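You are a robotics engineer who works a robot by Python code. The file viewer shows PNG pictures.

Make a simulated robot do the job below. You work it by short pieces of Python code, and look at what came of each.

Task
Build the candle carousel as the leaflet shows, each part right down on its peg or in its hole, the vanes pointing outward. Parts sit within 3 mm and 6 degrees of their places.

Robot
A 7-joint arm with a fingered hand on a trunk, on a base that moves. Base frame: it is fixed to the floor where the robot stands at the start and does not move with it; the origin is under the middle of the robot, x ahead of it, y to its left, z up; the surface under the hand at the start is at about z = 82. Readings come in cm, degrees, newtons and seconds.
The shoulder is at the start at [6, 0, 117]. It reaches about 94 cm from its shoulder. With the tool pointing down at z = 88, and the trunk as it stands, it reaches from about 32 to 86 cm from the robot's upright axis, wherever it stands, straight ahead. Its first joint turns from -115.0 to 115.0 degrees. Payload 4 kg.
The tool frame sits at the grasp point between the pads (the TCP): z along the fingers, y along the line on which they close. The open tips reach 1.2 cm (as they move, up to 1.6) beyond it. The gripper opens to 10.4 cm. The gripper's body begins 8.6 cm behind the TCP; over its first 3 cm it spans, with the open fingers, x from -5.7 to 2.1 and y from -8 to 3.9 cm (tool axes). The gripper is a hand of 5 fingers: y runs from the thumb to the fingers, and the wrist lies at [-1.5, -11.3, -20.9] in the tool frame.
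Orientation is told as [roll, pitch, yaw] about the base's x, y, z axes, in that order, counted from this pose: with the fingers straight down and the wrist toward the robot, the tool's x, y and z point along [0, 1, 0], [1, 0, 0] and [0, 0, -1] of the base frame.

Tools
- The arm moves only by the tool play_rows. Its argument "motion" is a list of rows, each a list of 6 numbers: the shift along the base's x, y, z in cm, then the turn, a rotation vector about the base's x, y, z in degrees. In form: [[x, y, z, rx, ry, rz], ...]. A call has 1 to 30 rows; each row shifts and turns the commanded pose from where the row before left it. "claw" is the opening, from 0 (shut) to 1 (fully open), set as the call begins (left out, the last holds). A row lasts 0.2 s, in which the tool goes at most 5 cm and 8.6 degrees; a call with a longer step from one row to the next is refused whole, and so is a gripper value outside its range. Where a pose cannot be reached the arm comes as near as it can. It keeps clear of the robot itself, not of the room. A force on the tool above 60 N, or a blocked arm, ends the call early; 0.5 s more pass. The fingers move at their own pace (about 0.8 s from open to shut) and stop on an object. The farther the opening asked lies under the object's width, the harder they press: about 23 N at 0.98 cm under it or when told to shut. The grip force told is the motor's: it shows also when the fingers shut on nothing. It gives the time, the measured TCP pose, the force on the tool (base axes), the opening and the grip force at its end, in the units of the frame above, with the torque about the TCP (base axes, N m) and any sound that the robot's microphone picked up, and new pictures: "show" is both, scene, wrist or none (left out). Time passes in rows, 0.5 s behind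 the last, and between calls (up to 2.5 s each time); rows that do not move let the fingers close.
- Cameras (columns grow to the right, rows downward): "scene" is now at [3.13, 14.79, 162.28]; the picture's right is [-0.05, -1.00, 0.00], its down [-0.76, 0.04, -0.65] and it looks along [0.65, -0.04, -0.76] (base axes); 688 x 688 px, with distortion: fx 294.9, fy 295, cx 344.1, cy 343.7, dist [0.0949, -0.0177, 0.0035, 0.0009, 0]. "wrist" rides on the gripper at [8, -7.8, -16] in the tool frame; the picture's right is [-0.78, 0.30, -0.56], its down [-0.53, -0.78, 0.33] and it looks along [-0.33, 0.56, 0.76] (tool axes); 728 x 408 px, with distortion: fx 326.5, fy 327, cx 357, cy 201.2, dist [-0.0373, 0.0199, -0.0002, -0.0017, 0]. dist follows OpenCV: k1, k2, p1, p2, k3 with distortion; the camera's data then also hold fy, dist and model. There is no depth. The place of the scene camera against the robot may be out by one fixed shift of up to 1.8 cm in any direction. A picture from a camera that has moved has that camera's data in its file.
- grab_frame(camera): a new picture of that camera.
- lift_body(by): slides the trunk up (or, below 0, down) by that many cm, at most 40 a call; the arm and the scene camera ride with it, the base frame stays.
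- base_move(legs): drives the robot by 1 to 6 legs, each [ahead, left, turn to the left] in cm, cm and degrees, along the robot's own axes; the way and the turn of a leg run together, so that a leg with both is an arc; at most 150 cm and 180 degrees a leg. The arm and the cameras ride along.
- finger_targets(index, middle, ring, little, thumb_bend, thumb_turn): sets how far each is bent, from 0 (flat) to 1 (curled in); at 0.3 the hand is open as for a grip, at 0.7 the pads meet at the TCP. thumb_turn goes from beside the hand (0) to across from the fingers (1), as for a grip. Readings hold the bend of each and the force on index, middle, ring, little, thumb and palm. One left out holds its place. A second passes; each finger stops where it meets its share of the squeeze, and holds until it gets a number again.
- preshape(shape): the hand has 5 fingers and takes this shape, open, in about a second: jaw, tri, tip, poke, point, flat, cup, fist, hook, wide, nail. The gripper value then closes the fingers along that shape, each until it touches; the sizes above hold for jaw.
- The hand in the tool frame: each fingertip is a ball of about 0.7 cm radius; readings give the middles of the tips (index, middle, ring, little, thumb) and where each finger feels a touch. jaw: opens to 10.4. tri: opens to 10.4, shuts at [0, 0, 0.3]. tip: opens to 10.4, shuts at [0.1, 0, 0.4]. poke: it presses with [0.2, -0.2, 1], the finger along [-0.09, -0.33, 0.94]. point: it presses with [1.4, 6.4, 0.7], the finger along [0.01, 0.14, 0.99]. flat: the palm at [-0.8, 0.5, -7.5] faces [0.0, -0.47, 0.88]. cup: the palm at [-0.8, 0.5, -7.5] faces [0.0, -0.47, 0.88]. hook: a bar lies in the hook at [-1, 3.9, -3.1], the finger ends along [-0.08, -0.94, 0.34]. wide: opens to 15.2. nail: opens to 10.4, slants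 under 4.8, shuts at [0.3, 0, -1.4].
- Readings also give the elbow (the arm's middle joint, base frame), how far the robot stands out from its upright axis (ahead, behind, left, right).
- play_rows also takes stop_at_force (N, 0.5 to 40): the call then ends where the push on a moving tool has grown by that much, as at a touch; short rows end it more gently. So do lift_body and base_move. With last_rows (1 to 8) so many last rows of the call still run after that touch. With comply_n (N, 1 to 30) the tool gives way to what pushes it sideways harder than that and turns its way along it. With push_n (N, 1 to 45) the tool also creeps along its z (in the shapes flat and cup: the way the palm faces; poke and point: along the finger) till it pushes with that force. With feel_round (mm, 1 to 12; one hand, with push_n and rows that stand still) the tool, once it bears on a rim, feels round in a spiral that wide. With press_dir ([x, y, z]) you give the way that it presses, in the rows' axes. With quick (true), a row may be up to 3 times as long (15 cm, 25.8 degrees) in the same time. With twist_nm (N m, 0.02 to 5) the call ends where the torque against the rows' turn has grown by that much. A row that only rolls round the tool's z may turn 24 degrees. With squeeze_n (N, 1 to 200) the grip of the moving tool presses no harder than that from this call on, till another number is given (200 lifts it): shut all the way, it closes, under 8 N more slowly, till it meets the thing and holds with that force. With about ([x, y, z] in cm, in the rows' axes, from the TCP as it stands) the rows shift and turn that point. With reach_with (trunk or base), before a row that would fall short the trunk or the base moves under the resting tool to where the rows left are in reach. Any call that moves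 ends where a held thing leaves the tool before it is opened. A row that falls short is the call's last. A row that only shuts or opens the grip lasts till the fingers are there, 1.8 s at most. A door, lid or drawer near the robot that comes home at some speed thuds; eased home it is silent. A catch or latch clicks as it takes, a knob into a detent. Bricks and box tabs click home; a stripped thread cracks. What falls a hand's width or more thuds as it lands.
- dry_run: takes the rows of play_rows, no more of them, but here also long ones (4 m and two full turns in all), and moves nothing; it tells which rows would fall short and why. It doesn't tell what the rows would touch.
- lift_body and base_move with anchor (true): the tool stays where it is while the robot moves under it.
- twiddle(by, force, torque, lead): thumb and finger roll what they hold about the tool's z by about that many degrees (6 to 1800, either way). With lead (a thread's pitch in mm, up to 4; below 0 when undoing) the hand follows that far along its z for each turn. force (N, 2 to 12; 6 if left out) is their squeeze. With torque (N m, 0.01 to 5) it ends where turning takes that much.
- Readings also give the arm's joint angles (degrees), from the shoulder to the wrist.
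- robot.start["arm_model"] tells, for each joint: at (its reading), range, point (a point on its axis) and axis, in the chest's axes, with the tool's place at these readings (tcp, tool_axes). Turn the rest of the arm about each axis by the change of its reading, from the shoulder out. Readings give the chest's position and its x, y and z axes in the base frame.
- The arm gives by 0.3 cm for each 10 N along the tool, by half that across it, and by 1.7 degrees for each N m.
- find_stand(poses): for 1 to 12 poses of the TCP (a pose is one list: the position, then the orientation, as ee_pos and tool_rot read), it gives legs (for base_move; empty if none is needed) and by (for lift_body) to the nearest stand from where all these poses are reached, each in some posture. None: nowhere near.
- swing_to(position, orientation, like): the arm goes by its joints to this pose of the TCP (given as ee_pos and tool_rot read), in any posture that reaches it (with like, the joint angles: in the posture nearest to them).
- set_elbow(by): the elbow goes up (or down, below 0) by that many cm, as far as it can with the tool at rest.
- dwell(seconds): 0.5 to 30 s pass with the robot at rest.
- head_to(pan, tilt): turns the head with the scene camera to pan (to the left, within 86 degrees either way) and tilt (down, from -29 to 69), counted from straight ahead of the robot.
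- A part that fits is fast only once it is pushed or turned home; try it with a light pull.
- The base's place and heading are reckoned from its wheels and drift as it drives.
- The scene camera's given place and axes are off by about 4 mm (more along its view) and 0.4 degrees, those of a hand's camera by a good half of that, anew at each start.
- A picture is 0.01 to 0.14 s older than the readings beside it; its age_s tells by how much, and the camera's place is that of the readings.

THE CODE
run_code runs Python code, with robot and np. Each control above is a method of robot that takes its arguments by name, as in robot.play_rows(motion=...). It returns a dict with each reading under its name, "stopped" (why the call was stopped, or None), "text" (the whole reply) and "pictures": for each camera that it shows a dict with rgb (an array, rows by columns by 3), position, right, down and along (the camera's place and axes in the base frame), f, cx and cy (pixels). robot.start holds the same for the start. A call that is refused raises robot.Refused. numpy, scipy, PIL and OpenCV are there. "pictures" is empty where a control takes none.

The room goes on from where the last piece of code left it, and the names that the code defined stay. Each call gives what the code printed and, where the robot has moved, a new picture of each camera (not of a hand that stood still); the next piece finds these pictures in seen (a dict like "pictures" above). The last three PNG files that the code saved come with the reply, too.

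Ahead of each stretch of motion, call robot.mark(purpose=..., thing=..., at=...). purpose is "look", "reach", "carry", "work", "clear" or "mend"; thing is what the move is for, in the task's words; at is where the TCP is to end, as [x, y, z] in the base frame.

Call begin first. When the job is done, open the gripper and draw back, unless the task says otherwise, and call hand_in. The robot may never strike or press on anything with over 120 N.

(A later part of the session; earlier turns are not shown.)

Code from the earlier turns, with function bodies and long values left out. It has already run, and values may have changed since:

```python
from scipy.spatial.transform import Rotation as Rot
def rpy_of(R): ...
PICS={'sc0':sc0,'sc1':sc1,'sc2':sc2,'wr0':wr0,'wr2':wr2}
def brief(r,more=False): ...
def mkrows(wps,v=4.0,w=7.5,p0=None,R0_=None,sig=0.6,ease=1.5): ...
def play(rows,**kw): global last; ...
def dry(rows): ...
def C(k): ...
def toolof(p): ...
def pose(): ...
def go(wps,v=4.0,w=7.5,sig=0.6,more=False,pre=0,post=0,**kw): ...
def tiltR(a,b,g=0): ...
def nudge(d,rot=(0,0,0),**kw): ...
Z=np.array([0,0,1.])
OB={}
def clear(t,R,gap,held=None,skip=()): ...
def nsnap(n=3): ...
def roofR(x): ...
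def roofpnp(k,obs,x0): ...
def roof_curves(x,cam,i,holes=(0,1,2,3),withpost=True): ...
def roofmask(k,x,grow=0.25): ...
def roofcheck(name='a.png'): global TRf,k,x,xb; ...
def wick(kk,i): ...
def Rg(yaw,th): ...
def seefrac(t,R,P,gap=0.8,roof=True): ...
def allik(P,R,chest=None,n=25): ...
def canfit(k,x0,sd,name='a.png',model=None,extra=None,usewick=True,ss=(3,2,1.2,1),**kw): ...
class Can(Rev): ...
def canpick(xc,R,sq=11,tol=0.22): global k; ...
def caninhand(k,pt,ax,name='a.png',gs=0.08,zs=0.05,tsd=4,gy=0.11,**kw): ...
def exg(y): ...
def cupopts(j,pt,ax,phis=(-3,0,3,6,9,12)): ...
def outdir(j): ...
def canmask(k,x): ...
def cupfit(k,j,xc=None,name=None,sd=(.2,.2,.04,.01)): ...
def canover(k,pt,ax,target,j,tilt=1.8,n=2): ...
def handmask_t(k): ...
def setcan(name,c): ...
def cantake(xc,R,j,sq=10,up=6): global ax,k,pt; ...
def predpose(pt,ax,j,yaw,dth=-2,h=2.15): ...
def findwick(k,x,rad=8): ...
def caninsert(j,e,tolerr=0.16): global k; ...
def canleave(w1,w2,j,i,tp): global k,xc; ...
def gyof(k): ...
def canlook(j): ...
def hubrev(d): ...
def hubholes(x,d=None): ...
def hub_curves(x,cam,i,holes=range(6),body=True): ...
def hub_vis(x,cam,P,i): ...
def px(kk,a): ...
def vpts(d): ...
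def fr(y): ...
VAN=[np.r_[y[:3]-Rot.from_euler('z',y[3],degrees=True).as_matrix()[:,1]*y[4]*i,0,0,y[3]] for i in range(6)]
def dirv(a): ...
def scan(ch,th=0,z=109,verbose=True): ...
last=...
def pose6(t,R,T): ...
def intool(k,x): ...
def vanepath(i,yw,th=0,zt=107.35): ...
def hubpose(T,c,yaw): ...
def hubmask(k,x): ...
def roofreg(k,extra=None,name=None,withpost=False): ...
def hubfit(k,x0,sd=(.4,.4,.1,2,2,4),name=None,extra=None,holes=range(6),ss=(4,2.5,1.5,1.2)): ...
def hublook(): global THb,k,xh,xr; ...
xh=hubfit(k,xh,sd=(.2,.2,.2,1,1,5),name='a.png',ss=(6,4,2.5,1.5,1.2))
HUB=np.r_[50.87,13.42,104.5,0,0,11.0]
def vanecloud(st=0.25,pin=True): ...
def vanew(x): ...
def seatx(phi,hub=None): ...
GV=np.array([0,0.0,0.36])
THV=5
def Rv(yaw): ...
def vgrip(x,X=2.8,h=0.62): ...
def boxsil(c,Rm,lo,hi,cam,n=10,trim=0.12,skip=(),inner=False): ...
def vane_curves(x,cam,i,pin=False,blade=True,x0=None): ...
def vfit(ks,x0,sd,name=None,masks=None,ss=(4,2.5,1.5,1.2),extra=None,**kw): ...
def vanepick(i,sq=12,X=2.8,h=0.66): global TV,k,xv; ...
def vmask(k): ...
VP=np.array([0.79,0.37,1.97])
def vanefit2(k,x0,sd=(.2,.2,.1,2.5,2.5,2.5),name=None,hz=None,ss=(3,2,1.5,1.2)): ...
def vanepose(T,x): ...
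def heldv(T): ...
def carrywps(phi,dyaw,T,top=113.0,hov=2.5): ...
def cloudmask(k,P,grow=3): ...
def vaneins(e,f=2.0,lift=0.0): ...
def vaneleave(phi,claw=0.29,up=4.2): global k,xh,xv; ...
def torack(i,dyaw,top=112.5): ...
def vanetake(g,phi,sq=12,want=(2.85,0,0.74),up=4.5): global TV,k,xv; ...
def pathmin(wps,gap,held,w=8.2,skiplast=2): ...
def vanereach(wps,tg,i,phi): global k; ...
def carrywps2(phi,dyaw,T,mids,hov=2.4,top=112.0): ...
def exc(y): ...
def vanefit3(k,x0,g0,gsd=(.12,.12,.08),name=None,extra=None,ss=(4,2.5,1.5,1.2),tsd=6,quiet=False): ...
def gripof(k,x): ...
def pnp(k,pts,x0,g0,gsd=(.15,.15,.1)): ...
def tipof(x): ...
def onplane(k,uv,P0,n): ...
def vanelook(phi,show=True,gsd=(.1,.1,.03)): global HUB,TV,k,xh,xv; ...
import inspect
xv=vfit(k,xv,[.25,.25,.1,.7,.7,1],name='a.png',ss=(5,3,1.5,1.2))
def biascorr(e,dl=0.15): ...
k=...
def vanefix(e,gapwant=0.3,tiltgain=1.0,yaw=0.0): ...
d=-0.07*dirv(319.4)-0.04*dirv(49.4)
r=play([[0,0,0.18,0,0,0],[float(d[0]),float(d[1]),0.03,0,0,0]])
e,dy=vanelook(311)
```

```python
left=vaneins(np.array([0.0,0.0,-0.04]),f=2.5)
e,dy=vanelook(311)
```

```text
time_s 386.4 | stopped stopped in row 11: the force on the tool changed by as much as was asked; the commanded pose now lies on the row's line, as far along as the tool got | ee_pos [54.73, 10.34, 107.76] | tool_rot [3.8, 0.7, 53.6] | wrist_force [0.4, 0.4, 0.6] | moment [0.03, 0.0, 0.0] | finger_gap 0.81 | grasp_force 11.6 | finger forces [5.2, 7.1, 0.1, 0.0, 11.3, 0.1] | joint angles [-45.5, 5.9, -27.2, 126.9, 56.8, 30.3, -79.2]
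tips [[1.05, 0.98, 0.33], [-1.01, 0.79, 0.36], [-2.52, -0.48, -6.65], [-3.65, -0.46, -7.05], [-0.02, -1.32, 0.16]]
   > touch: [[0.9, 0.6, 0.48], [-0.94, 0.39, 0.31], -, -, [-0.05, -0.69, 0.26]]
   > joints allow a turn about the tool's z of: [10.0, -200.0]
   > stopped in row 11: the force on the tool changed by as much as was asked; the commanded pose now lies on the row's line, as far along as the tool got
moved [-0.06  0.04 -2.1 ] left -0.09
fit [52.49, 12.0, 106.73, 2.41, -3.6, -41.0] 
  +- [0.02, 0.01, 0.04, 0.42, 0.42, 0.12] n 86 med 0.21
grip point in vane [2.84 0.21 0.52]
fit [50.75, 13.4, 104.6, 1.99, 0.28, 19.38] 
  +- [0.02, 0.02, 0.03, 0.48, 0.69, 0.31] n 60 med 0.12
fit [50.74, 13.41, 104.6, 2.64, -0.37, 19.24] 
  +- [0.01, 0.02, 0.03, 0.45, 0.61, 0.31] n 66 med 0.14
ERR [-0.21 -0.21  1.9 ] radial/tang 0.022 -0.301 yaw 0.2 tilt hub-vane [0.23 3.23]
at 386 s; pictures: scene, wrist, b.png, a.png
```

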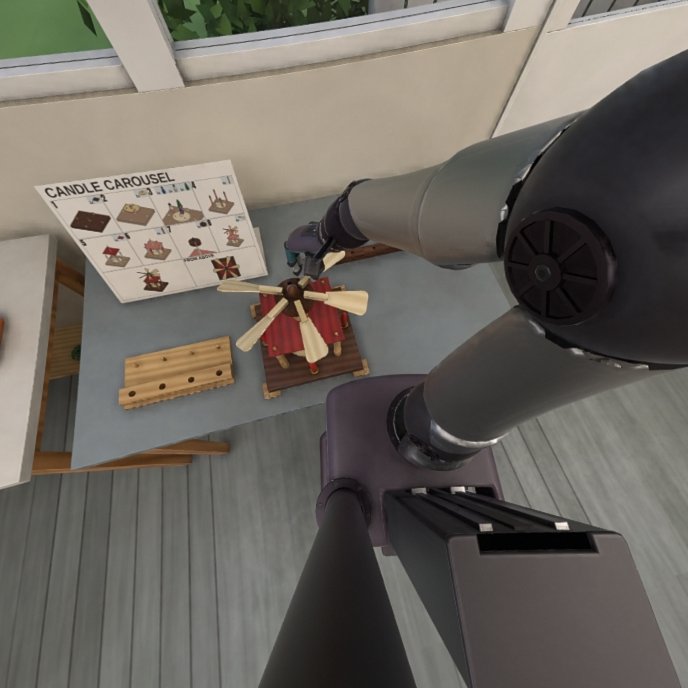

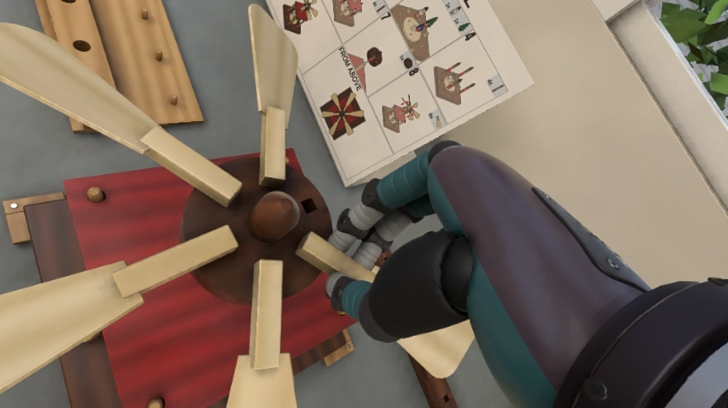

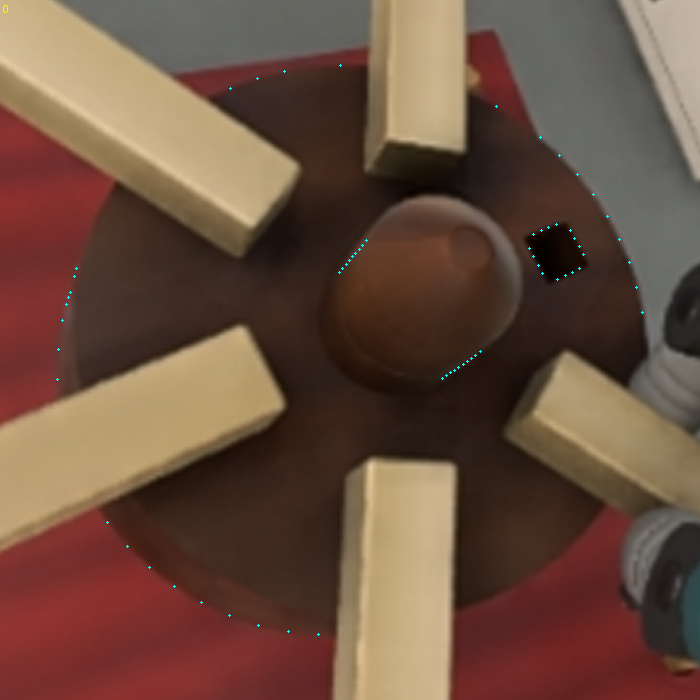

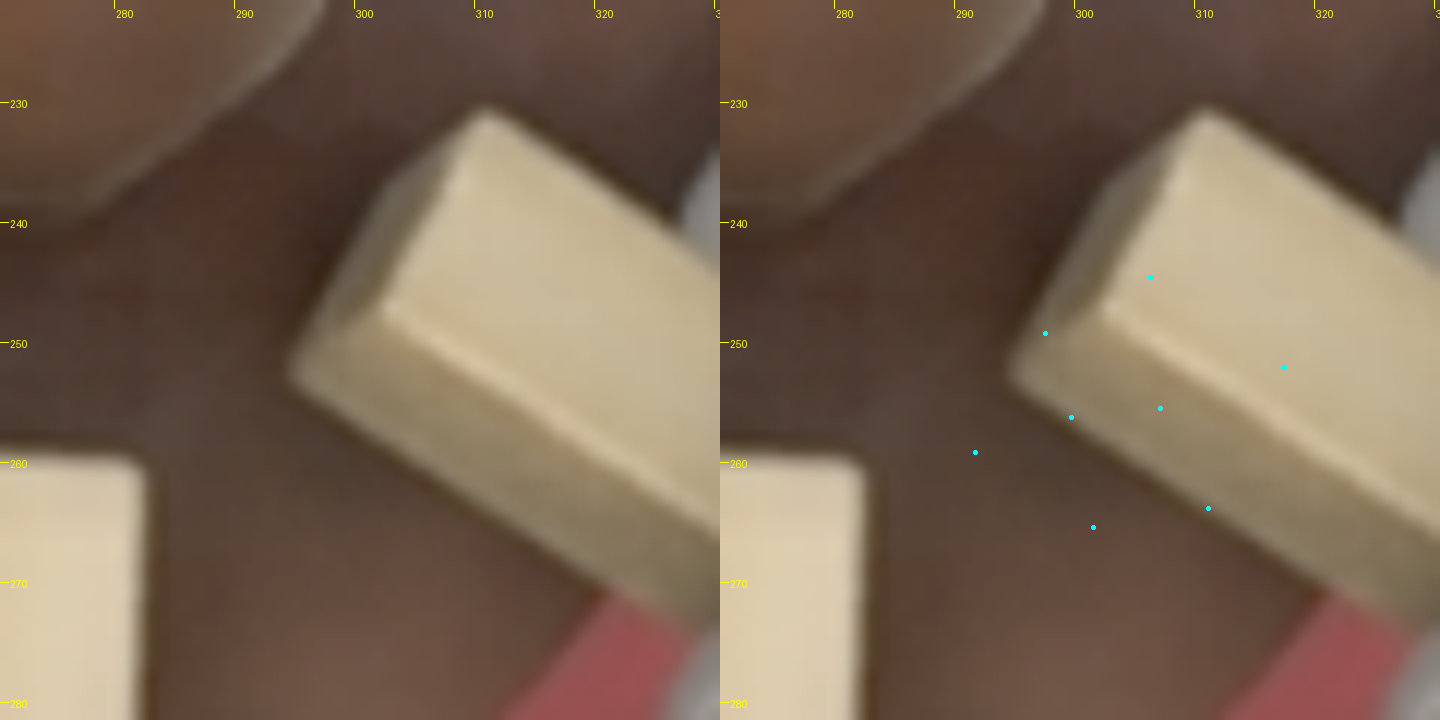

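```python
vaneleave(311,up=4.6)
wps,tg=torack(5,47,top=112.5)
for w in wps: print(w[0],rpy_of(w[1]))
m,ok=pathmin(wps,3.0,None,skiplast=1);print(m,ok)
```

```text
time_s 389.2 | stopped None | ee_pos [54.51, 10.4, 112.2] | tool_rot [3.7, 0.7, 53.6] | wrist_force [0.2, 0.2, 0.2] | moment [0.02, -0.01, 0.0] | finger_gap 3.04 | grasp_force 0.1 | finger forces [0.0, 0.0, 0.0, 0.0, 0.0, 0.1] | joint angles [-47.0, -0.4, -27.2, 123.6, 41.5, 34.1, -62.9]
   > joints allow a turn about the tool's z of: [10.0, -190.0]
fit [50.95, 13.36, 104.67, 0.96, -0.11, 21.02] 
  +- [0.02, 0.02, 0.04, 0.51, 0.73, 0.39] n 63 med 0.20
fit [52.89, 11.8, 106.76, 2.6, 0.92, 320.16] 
  +- [0.07, 0.03, 0.19, 1.1, 0.62, 0.24] n 65 med 0.10
pin top - hole [ 0.22 -0.14 -0.08] yaw off -0.8620264190634543
[ 65.92  -1.68 112.5 ] [ 3.7   0.69 72.55]
[ 76.79 -13.35 104.  ] [ 5.   -2.19 89.04]
[ 84.13 -21.24  93.88] [  5.    -2.19 100.79]
[ 84.13 -21.24  88.68] [  5.    -2.19 100.79]
rows 16 {'hub': (4.06, 0), 's251': (4.24, 0), 's311': (2.92, 2), 'v5': (2.37, 14), 'rack': (3.16, 14)} would fall short: row 14 (row 14: joint 4 at its end (1 is at the shoulder); short by 2.1 cm and 0.0 degrees; no clear posture reaches the last pose from here; it does with the base 10.0 cm ahead and 0.0 to the left; it does with the tool turned by [6.0, -29.0, -1.0] degrees about the base axes; with reach_with the robot looks for a place from which the rows are in reach)
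2.37 False
at 389 s; pictures: scene, wrist, a.png, c.png
```

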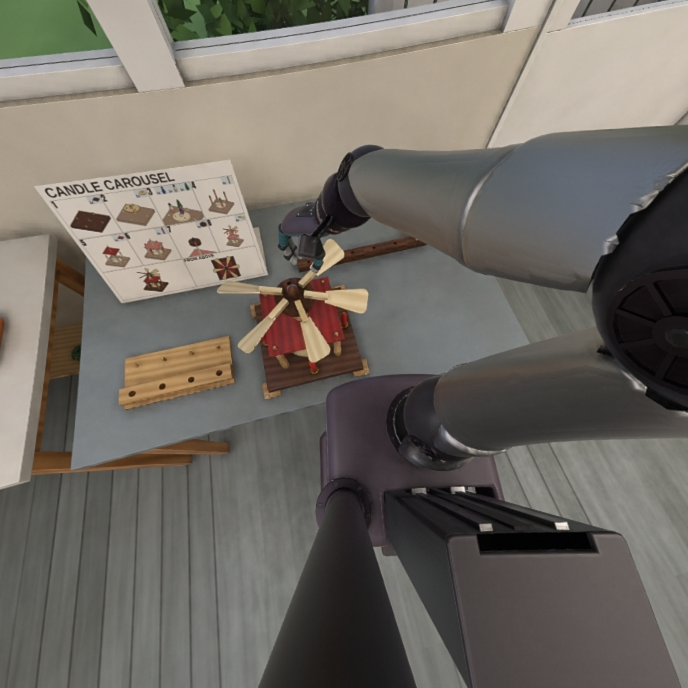

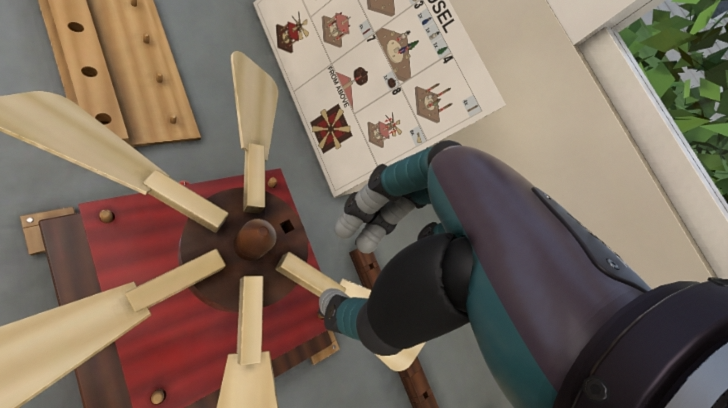

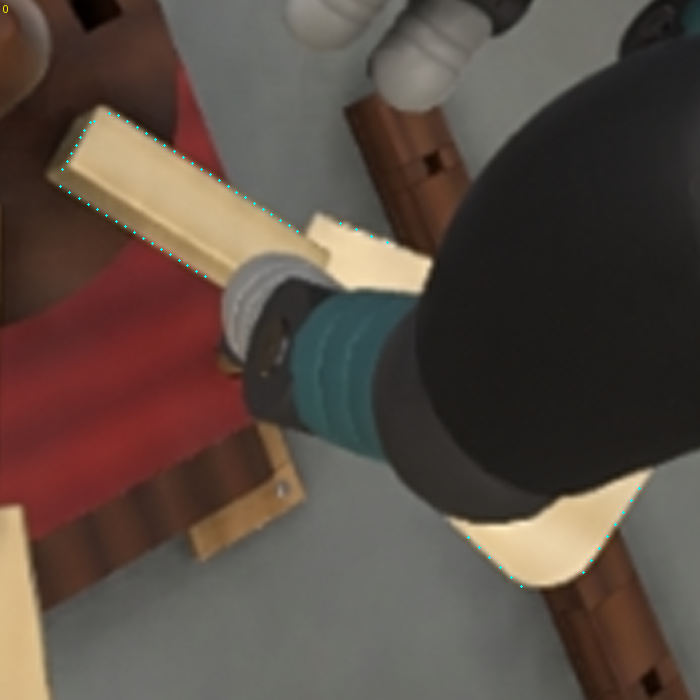

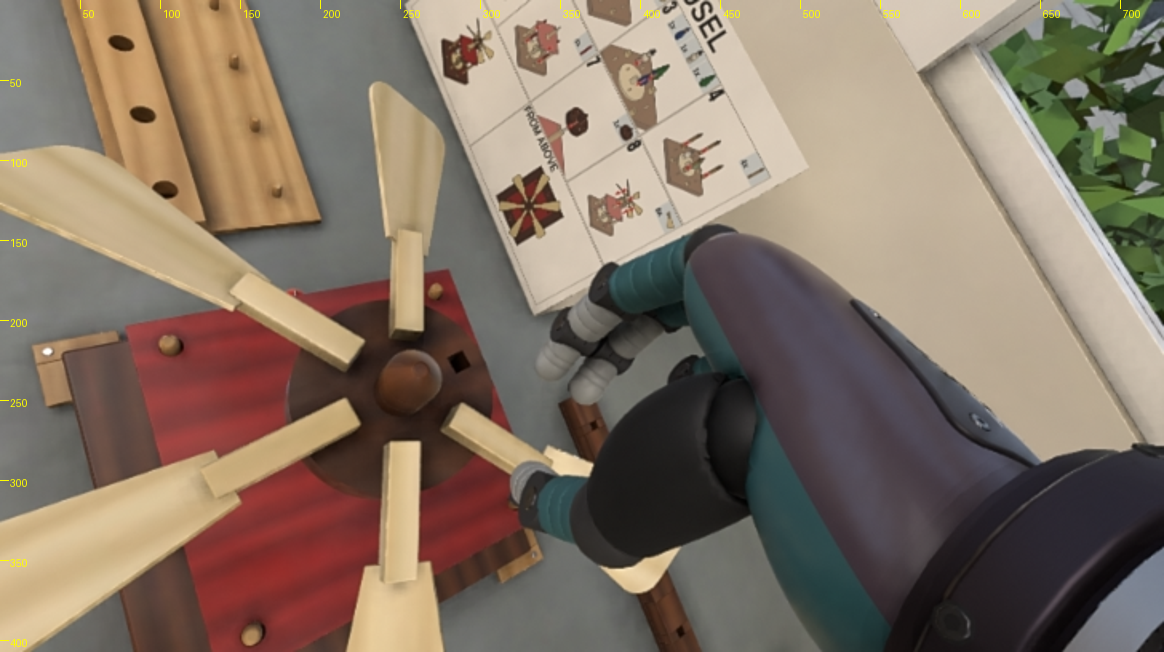

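```python
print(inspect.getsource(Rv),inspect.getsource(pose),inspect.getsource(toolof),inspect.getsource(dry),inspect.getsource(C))
print(last['text'][:1500]);print(GV)
def vgripL(x,lean,X=2.87,h=0.62):
    R=Rot.from_rotvec(np.radians(-lean)*dirv(x[5]+90)).as_matrix()@Rv(x[5]+90);return x[:3]+dirv(x[5])*X+Z*h-R@GV,R
t,R=pose()
for lean in (0,4,6,8,10,12,15):
    tg,Rp=vgripL(VAN[5],lean,h=0.3)
    W=[(np.array([66,-1.7,112.5]),Rot.from_euler('z',19,degrees=True).as_matrix()@R,4.5),(np.array([77,-13.4,104]),Rot.from_euler('z',-12,degrees=True).as_matrix()@Rp,4.6),(tg+Z*8,Rp,4.2),(tg,Rp,2.2)]
    rows=mkrows(W,4.0,8.2,p0=t,R0_=R);print(lean,rpy_of(Rp),(tg+Rp@[-1.5,-11.3,-20.9]).round(1),dry(rows)['text'].split('fingertips')[0][:400])
```

```text
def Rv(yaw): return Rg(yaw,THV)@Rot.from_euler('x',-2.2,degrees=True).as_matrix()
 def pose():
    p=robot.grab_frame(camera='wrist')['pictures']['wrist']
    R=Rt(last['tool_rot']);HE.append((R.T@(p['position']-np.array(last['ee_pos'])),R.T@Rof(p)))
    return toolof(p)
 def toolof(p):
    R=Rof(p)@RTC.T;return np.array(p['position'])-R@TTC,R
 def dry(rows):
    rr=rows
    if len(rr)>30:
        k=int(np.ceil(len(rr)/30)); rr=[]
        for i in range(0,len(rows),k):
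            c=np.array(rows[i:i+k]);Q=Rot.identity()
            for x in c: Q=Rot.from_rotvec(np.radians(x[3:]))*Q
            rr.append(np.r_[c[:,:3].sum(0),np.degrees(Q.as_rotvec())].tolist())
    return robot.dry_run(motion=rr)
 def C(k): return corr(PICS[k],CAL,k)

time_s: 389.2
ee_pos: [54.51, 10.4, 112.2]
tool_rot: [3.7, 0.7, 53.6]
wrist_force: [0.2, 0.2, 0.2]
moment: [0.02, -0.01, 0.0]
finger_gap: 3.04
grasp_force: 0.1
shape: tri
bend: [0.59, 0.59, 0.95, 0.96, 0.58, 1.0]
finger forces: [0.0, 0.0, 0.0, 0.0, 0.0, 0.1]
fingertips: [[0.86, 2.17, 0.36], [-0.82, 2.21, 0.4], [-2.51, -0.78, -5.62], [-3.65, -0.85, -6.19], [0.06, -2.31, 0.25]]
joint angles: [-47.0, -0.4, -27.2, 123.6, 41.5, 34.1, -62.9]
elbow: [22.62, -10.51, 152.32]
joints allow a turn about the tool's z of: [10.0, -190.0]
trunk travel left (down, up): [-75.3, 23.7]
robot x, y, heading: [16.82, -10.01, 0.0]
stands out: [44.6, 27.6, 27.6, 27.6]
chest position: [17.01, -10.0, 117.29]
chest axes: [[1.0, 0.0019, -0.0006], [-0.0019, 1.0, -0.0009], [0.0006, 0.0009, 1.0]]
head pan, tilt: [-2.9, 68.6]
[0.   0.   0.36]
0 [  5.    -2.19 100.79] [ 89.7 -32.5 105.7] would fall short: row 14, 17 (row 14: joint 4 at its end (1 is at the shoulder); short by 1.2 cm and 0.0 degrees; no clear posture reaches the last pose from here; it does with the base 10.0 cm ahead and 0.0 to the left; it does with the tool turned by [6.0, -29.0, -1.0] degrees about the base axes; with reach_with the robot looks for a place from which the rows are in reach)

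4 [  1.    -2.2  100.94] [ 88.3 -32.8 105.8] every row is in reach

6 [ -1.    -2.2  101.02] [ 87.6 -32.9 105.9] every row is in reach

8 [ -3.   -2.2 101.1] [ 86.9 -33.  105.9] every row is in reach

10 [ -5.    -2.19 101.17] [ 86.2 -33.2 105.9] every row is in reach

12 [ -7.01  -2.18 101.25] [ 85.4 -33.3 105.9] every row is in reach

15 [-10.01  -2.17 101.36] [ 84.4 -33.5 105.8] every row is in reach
at 389 s; pictures: scene, wrist
```

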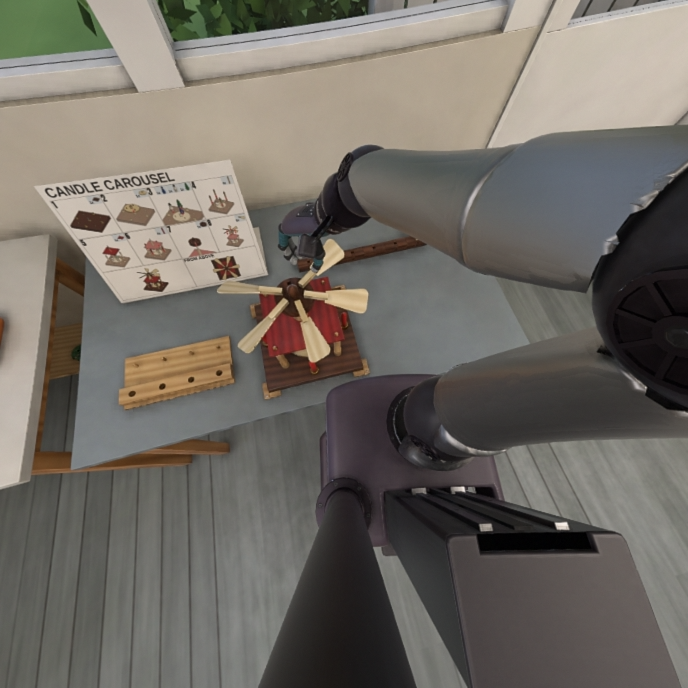

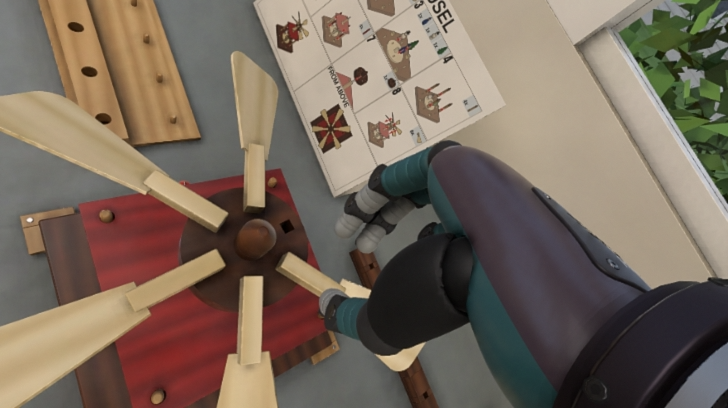

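```python
THV0=THV;print(THV0);THV=-3.0
tg,Rp=vgrip(seatx(11+HUB[5]-11),2.92,0.72);print(rpy_of(Rp),{a:round(float(b),2) for a,b in clear(tg,Rp,0.7,None).items() if b<4})
THV=5.0;tg,Rp=vgrip(seatx(11+HUB[5]-11),2.87,0.6);print(rpy_of(Rp),{a:round(float(b),2) for a,b in clear(tg,Rp,0.7,None).items() if b<4})
for th,X,h in((5,2.87,.64),(-3,2.92,.72)):
    THV=th;tg,Rp=vgrip(VAN[5],X,h);print(th,{a:round(float(b),2) for a,b in clear(tg,Rp,3.0,None).items() if b<4})
THV=-3.0
wps,tg=torack(5,47,top=113)
for w in wps: print(w[0],rpy_of(w[1]))
m,ok=pathmin(wps,3.0,None,skiplast=1);print(m,ok)
if ok and m>1.8:
    robot.mark(purpose="reach",thing="vane",at=tg.round(1).tolist())
    r=go(wps,w=8.2)
    if not r['stopped']:
        k=nsnap(3);g=vanepick(5,X=2.92,h=0.55)
```

```text
5
[ -3.    -2.2  111.14] {'post': 3.27, 'hub': 0.04, 's71': 1.19, 's311': 1.98}
[  5.    -2.19 110.83] {'post': 3.23, 'hub': 0.03, 's71': 1.26, 's311': 2.05}
5 {'table': 2.54, 'v5': 0.65, 'rack': 0.1}
-3 {'table': 2.62, 'v5': 0.59, 'rack': 0.06}
[ 65.9   -1.68 113.  ] [ 3.7   0.69 72.55]
[ 76.75 -13.36 104.  ] [-3.   -2.2  89.35]
[ 84.08 -21.25  93.88] [ -3.   -2.2 101.1]
[ 84.08 -21.25  88.68] [ -3.   -2.2 101.1]
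rows 16 {'hub': (4.06, 0), 's251': (4.25, 0), 's311': (3.13, 2), 'v5': (2.43, 14), 'rack': (3.16, 14)} every row is in reach
2.43 True
time_s 393.6 | stopped None | ee_pos [84.14, -21.2, 88.57] | tool_rot [-2.9, -2.4, 100.8] | wrist_force [-0.2, 0.3, 0.0] | moment [0.0, 0.02, 0.02] | finger_gap 3.04 | grasp_force 0.1 | finger forces [0.0, 0.0, 0.0, 0.0, 0.1, 0.0] | joint angles [14.6, 84.9, -23.9, 25.9, 57.8, 94.4, -131.3]
   > joints allow a turn about the tool's z of: [250.0, -10.0]
   true [ 84.24 -21.2   88.58] [ -2.94  -2.48 100.88]
fit [81.3, -21.87, 84.74, 0.4, 1.65, 10.49] 
  +- [0.02, 0.03, 0.07, 0.61, 0.3, 0.24] n 66 med 0.10
time_s 394.9 | stopped None | ee_pos [83.83, -21.23, 85.79] | tool_rot [-2.9, -2.4, 100.8] | wrist_force [0.0, 1.0, 1.2] | moment [0.01, 0.0, 0.0] | finger_gap 3.04 | grasp_force 0.1 | finger forces [1.6, 0.1, 0.1, 0.0, 0.0, 0.0] | joint angles [15.1, 87.7, -23.2, 24.9, 57.5, 92.7, -132.3]
   > touch: [[1.29, 2.23, 1.26], -, -, -, -]
   > joints allow a turn about the tool's z of: [250.0, -10.0]
   true [ 83.9  -21.31  85.73] [ -2.97  -2.48 100.82]
fit [81.28, -21.9, 84.68, 0.75, 1.56, 10.55] 
  +- [0.02, 0.04, 0.08, 0.59, 0.27, 0.18] n 71 med 0.11
grip point in vane [2.69 0.13 0.75] force [0.0, 1.0, 1.2] [1.6, 0.1, 0.1, 0.0, 0.0, 0.0]
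at 395 s; pictures: scene, wrist, a.png
```

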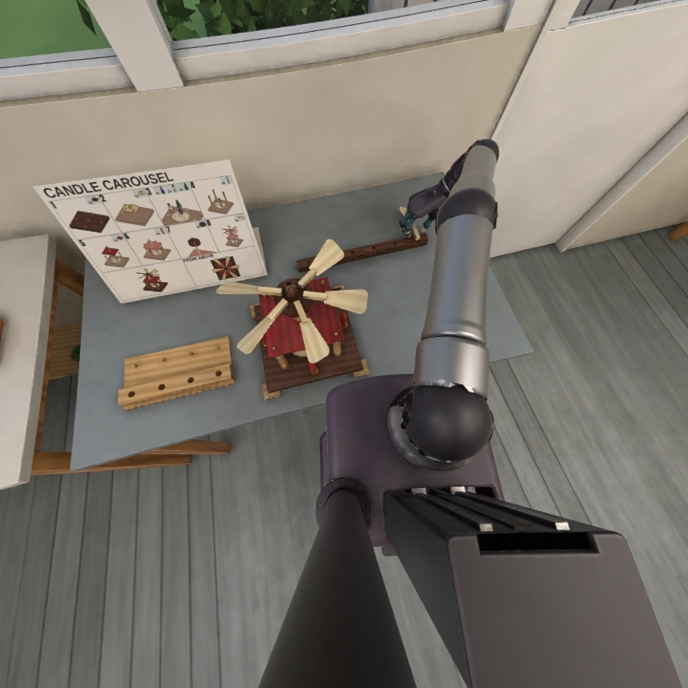

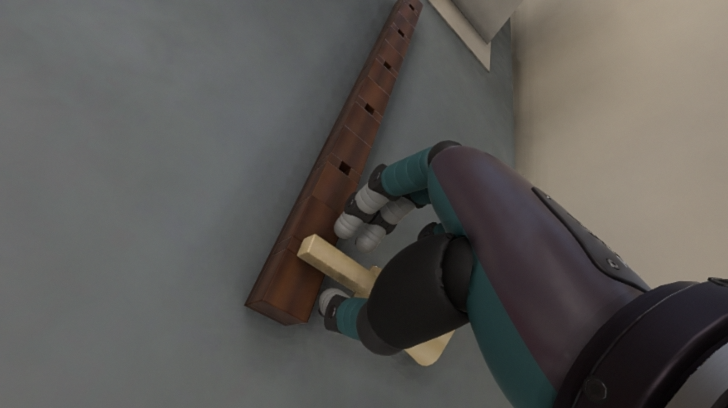

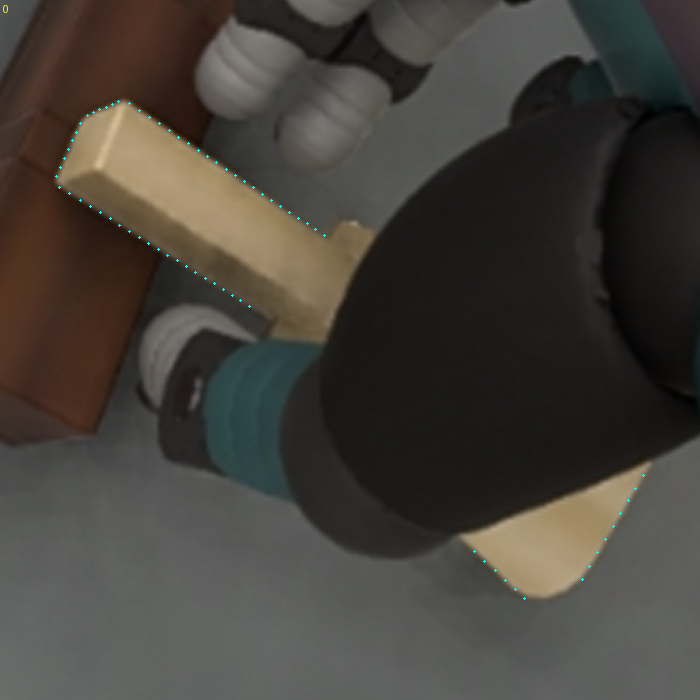

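```python
d=tiltR(xv[3],xv[4],xv[5])@(np.array((2.96,0.03,0.74))-g)
nudge(d)
k=nsnap(3);xv=vfit(k,xv,[.25,.25,.1,.7,.7,1],name='a.png',ss=(5,3,1.5,1.2))
g=gripof(k,xv);TV=intool(k,xv);print(g,last['wrist_force'],last['finger forces'])
if 2.8<g[0]<3.1 and 0.55<g[2]<0.8 and abs(g[1])<0.25:
    vanetake(g,21,want=tuple(g))
    OB.pop('v5');G0=gripof(k,xv);print(TV[0],G0,rpy_of(pose()[1]))
```

```text
nudge asked [ 0.28 -0.05 -0.02] moved [ 0.26 -0.09 -0.01] [ -3.13  -2.21 100.93] [-0.9, 0.3, 3.1]
fit [81.37, -21.89, 84.65, 0.94, 1.5, 10.49] 
  +- [0.02, 0.04, 0.08, 0.6, 0.28, 0.19] n 70 med 0.12
[ 2.84 -0.    0.78] [-0.9, 0.3, 3.1] [2.7, 0.0, 0.1, 0.0, 0.0, 0.0]
time_s 397.3 | stopped None | ee_pos [84.14, -21.29, 85.93] | tool_rot [-3.2, -2.0, 100.8] | wrist_force [0.1, 1.6, 5.1] | moment [0.06, 0.09, -0.05] | finger_gap 0.51 | grasp_force 11.7 | finger forces [11.1, 5.7, 0.0, 0.1, 11.1, 0.0] | joint angles [15.2, 87.9, -23.2, 24.0, 57.4, 92.7, -131.9]
tips [[0.92, 0.95, 0.49], [-0.79, 0.91, 0.41], [-2.51, -0.7, -5.78], [-3.6, -0.77, -6.53], [-0.01, -1.15, 0.32]]
   > mean force: [-0.61, 1.64, 4.5]
   > touch: [[1.12, 0.69, 0.8], [-0.76, 0.48, 0.43], -, -, [-0.06, -0.67, 0.32]]
   > joints allow a turn about the tool's z of: [250.0, -10.0]
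   true [ 84.17 -21.31  85.9 ] [ -3.17  -2.17 100.78]
time_s 398.8 | stopped None | ee_pos [84.2, -21.54, 89.99] | tool_rot [-3.2, -1.9, 100.8] | wrist_force [-0.2, -0.4, 0.5] | moment [0.0, -0.06, -0.03] | finger_gap 0.51 | grasp_force 11.7 | finger forces [6.1, 6.6, 0.1, 0.1, 12.5, 0.0] | joint angles [14.1, 82.9, -25.9, 27.2, 59.1, 95.2, -131.6]
tips [[0.87, 0.92, 0.44], [-0.79, 0.91, 0.41], [-2.54, -0.38, -6.47], [-3.68, -0.55, -7.13], [-0.02, -1.33, 0.26]]
   > touch: [[0.89, 0.55, 0.39], [-0.9, 0.55, 0.29], -, -, [-0.05, -0.71, 0.27]]
   > joints allow a turn about the tool's z of: [120.0, -10.0]
   true [ 84.3  -21.65  90.04] [ -3.18  -1.91 100.82]
fit [81.42, -22.25, 88.92, 1.09, 1.41, 9.51] 
  +- [0.03, 0.06, 0.1, 1.25, 0.4, 0.21] n 43 med 0.13
fit [81.42, -22.24, 88.9, 1.77, 1.44, 9.48] 
  +- [0.02, 0.03, 0.06, 0.42, 0.24, 0.15] n 83 med 0.19
grip point in vane [2.94 0.15 0.83]
[ 2.99 -0.08  0.97] [2.94 0.15 0.83] [ -3.18  -1.91 100.82]
at 399 s; pictures: scene, wrist, a.png
```

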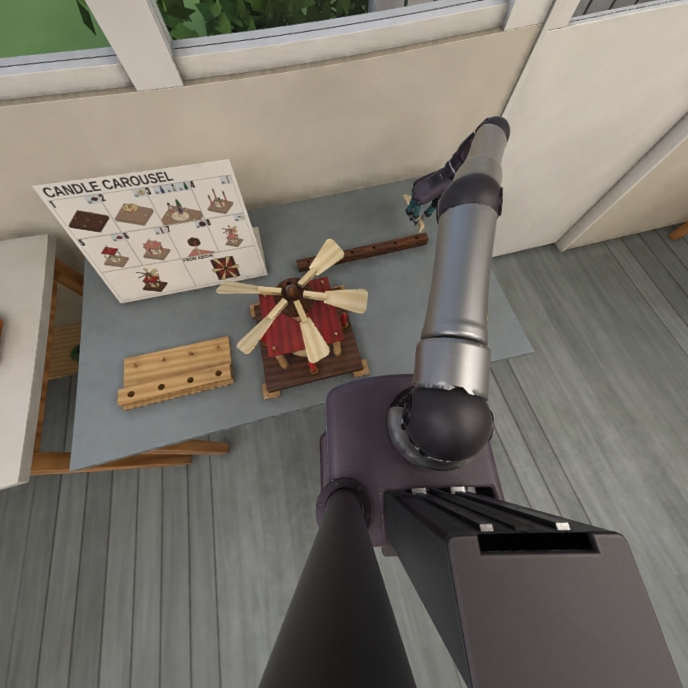

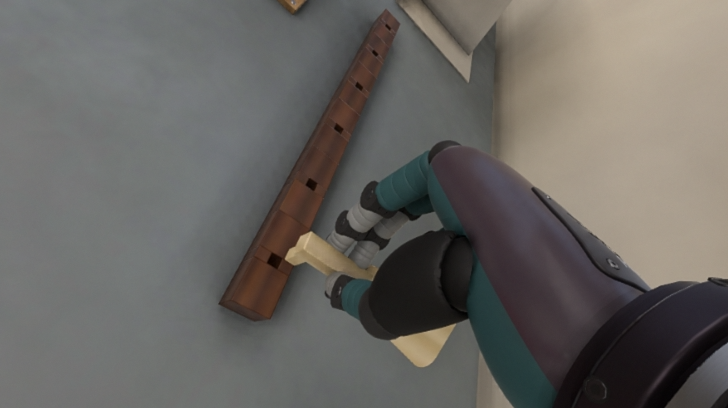

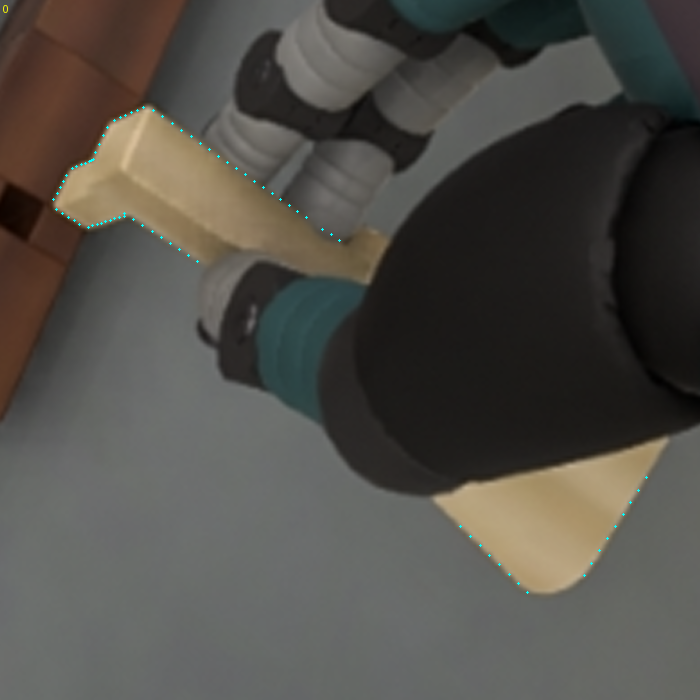

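```python
wps,tg,Rp=carrywps2(11,10,TV,[((78,-12,103),.3),((68,4.0,114),.7)],top=113.0,hov=2.35)
for w in wps: print(w[0],rpy_of(w[1]))
m,ok=pathmin(wps,0.7,heldv(TV),skiplast=3);print(m,ok)
if ok and m>1.2:
    r=go(wps,w=8.2,more=True)
    e,dy=vanelook(11);print(biascorr(e,0.35))
```

```text
[ 78. -12. 103.] [ -3.18  -1.91 103.82]
[ 68.   4. 114.] [ -4.26   0.1  109.38]
[ 55.59  15.4  113.  ] [ -4.26   0.1  112.38]
[ 55.59  15.4  110.21] [ -4.26   0.1  112.38]
rows 19 {'table': (4.83, 0), 'rack': (2.17, 0), 's311': (2.0, 15), 'hub': (1.52, 15), 's251': (3.91, 15), 'post': (2.87, 15), 's71': (2.12, 15), 's131': (4.0, 15), 's191': (4.9, 15)} every row is in reach
1.52 True
time_s 403.7 | stopped None | ee_pos [55.23, 15.73, 110.19] | tool_rot [-4.2, -0.1, 112.3] | wrist_force [0.0, -0.2, 0.1] | moment [-0.02, 0.03, 0.01] | finger_gap 0.51 | grasp_force 12.1 | finger forces [6.2, 6.5, 0.0, 0.0, 12.4, 0.0] | joint angles [-42.3, 18.8, -23.6, 106.0, 50.9, 65.2, -119.7]
tips [[0.87, 0.92, 0.44], [-0.79, 0.91, 0.41], [-2.54, -0.38, -6.47], [-3.68, -0.55, -7.13], [-0.02, -1.33, 0.26]]
   > touch: [[0.9, 0.52, 0.38], [-0.85, 0.41, 0.34], -, -, [0.02, -0.77, 0.27]]
   > joints allow a turn about the tool's z of: [60.0, -140.0]
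   true [ 55.42  15.75 110.22] [ -4.3   -0.2  112.32]
fit [52.79, 14.57, 109.04, -0.24, 0.17, 21.29] 
  +- [0.01, 0.02, 0.03, 0.39, 0.21, 0.13] n 83 med 0.19
grip point in vane [2.89 0.14 0.83]
fit [50.79, 13.4, 104.56, 1.43, 0.46, 21.4] 
  +- [0.01, 0.02, 0.03, 0.86, 0.32, 0.53] n 60 med 0.11
fit [50.79, 13.4, 104.56, 1.82, 0.41, 21.64] 
  +- [0.01, 0.02, 0.03, 0.73, 0.31, 0.5] n 61 med 0.12
ERR [ 0.07 -0.41 -0.33] radial/tang -0.006 -0.414 yaw 0.3 tilt hub-vane [2.06 0.24]
[ 0.14 -0.23 -0.33]
at 404 s; pictures: scene, wrist, b.png, a.png
```

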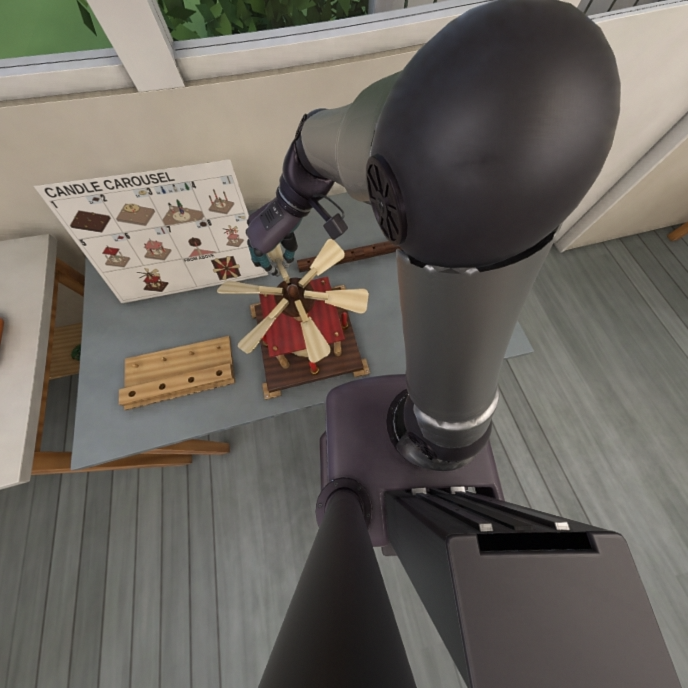

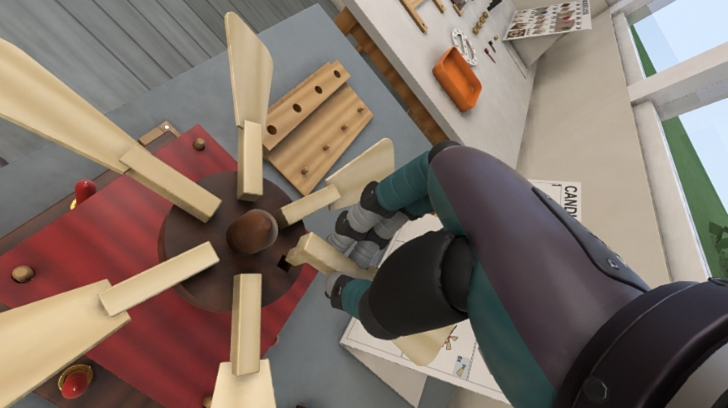

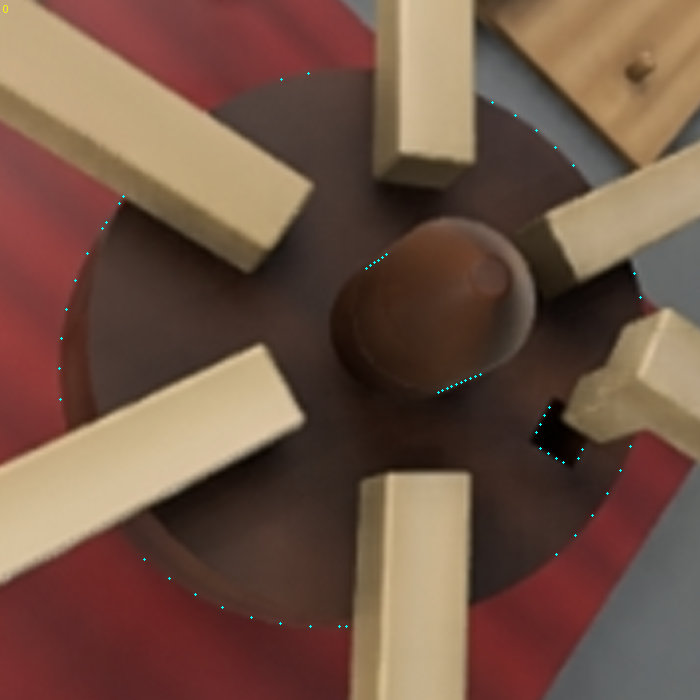

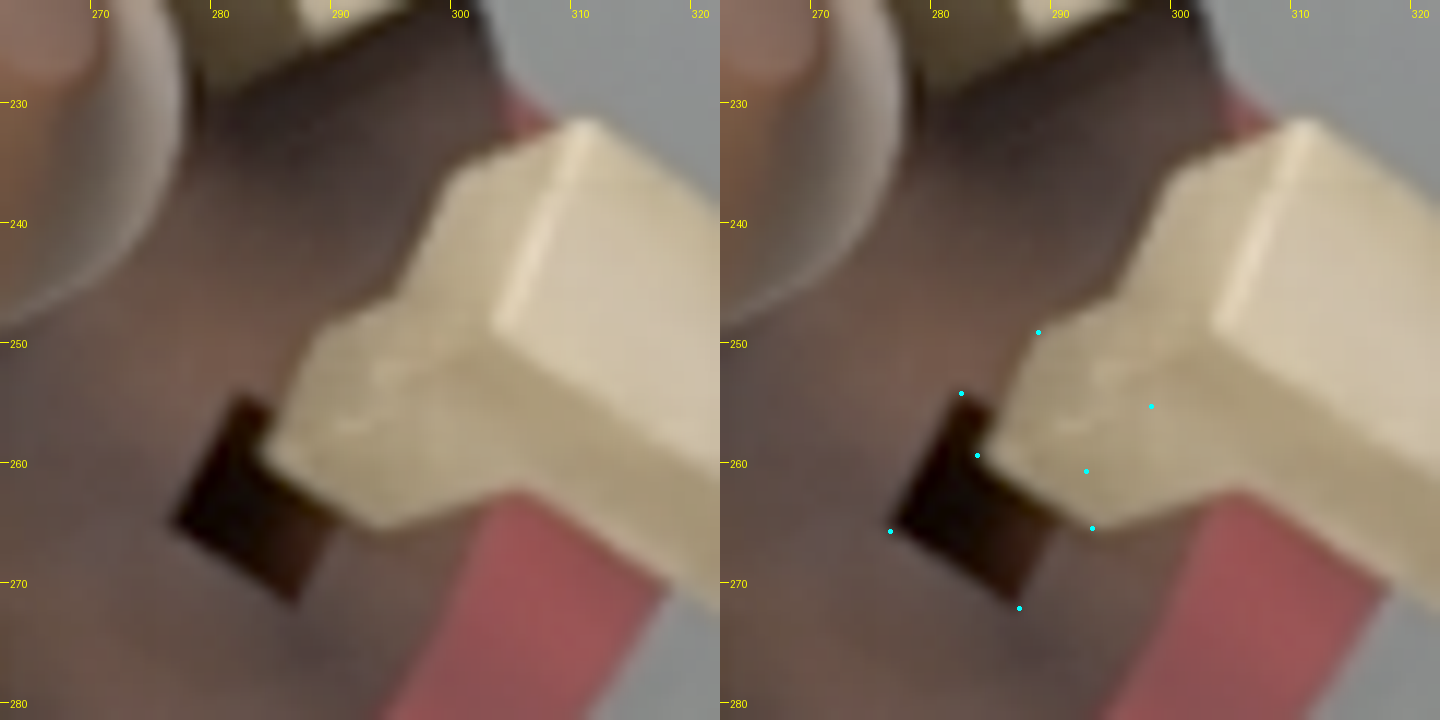

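```python
vanefix(biascorr(e,0.33),-0.03,0.4,yaw=0)
e,dy=vanelook(11);print(biascorr(e,0.33))
```

```text
nudge asked [ 0.14 -0.28 -0.35] moved [ 0.38 -0.41 -0.42] [ -4.38  -0.54 112.2 ] [-0.3, -1.0, 0.2]
fit [53.17, 14.17, 108.62, 0.06, 0.21, 21.18] 
  +- [0.01, 0.02, 0.03, 0.39, 0.2, 0.12] n 82 med 0.18
grip point in vane [2.9  0.14 0.83]
fit [50.91, 13.45, 104.56, 1.14, 0.46, 21.87] 
  +- [0.01, 0.02, 0.04, 0.85, 0.27, 0.86] n 52 med 0.10
fit [50.91, 13.46, 104.55, 1.6, 0.5, 21.96] 
  +- [0.01, 0.02, 0.04, 0.85, 0.27, 0.86] n 54 med 0.12
ERR [-0.19  0.06  0.07] radial/tang -0.171 0.093 yaw 0.8 tilt hub-vane [1.54 0.3 ]
[-0.12  0.23  0.07]
at 404 s; pictures: scene, wrist, b.png, a.png
```

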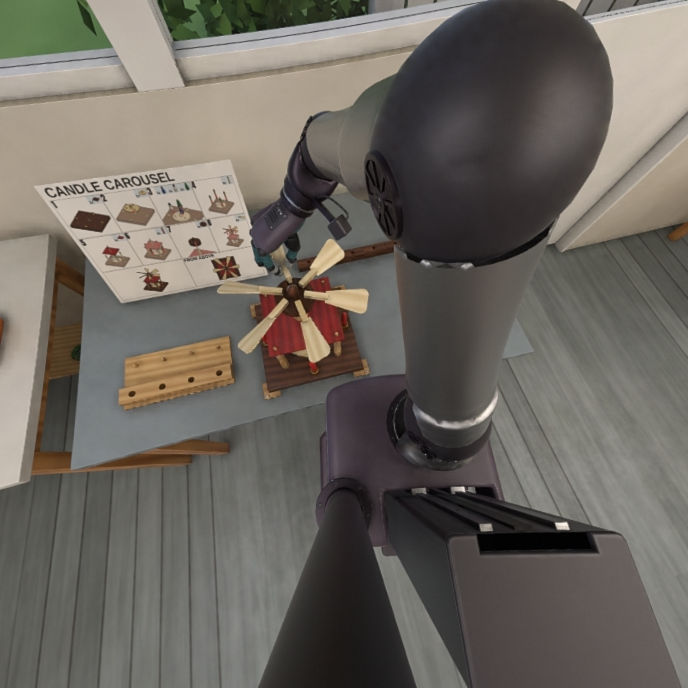

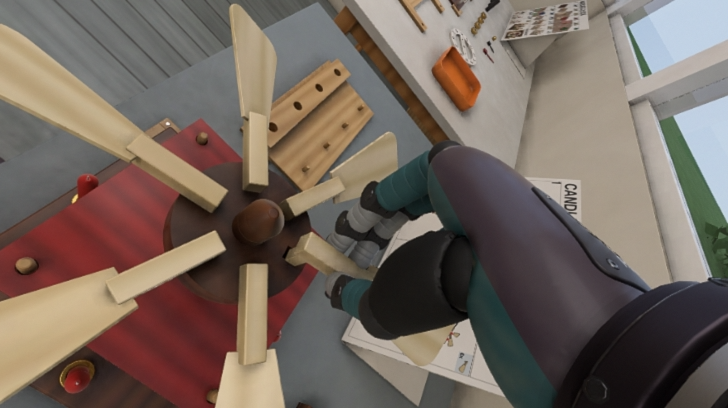

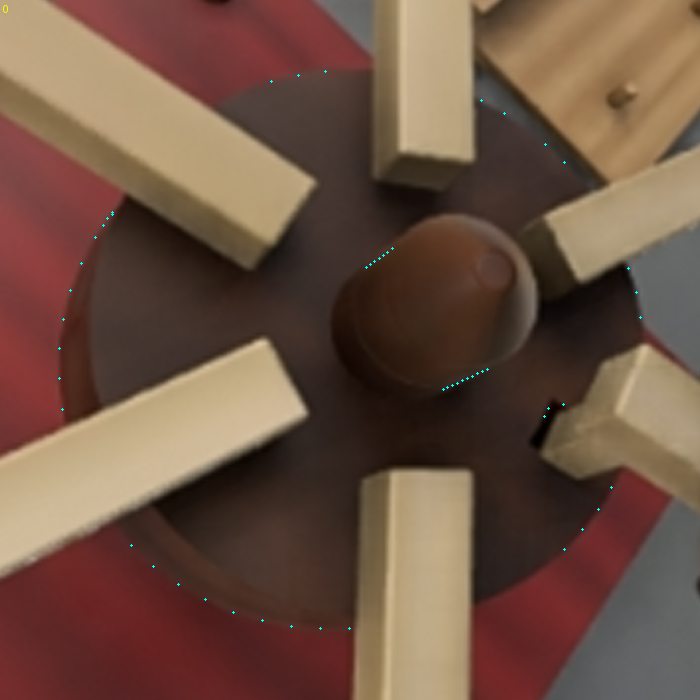

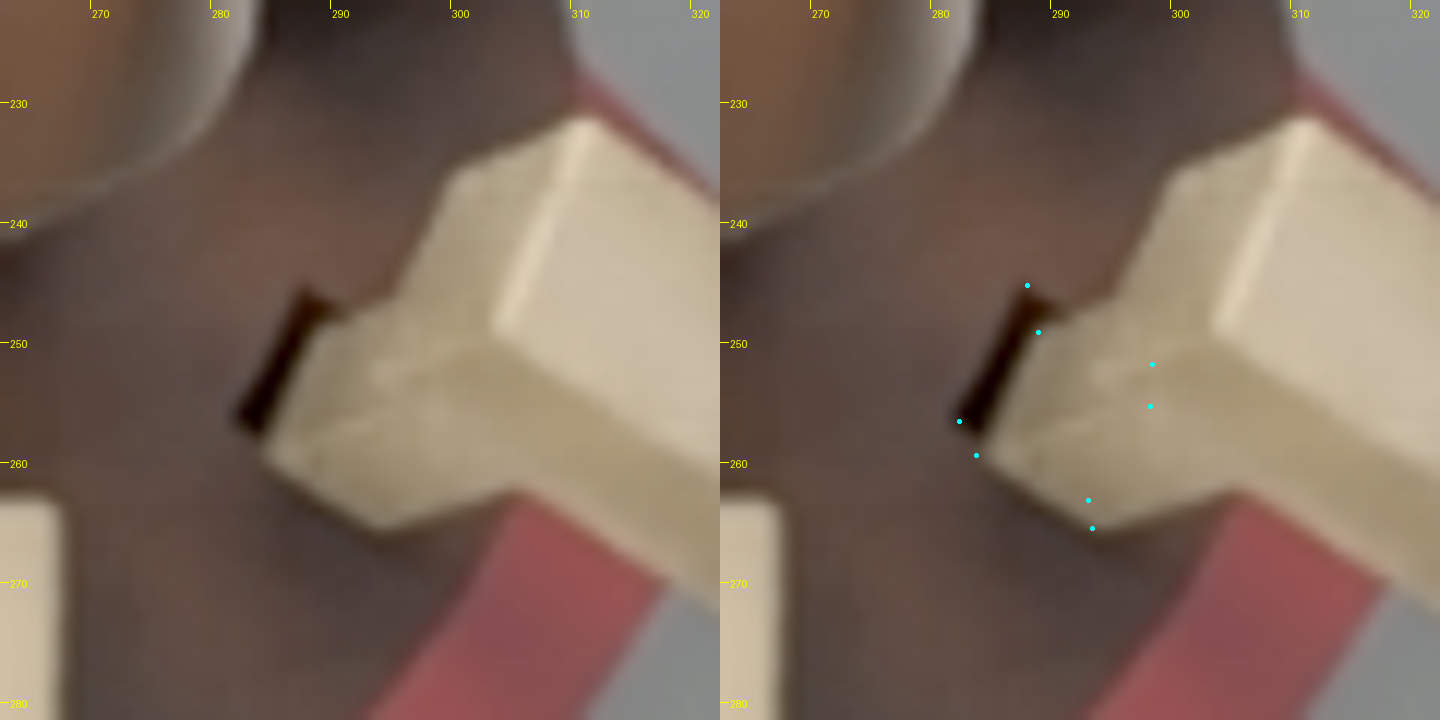

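```python
nudge([-0.11,0.22,0.0])
e,dy=vanelook(11);print(biascorr(e,0.33))
```

```text
nudge asked [-0.11  0.22  0.  ] moved [-0.18  0.15  0.08] [ -4.5   -0.62 112.24] [-0.2, 0.6, -0.5]
fit [52.98, 14.33, 108.69, 0.04, 0.1, 21.23] 
  +- [0.01, 0.02, 0.03, 0.38, 0.2, 0.12] n 83 med 0.17
grip point in vane [2.9  0.14 0.83]
fit [50.86, 13.37, 104.67, 1.26, 0.49, 21.22] 
  +- [0.01, 0.02, 0.04, 0.87, 0.3, 0.65] n 52 med 0.10
fit [50.86, 13.38, 104.66, 1.73, 0.47, 21.45] 
  +- [0.01, 0.02, 0.04, 0.85, 0.3, 0.65] n 53 med 0.12
ERR [-0.04 -0.2   0.11] radial/tang -0.082 -0.192 yaw 0.2 tilt hub-vane [1.69 0.37]
[ 0.02 -0.03  0.11]
at 405 s; pictures: scene, wrist, b.png, a.png
```

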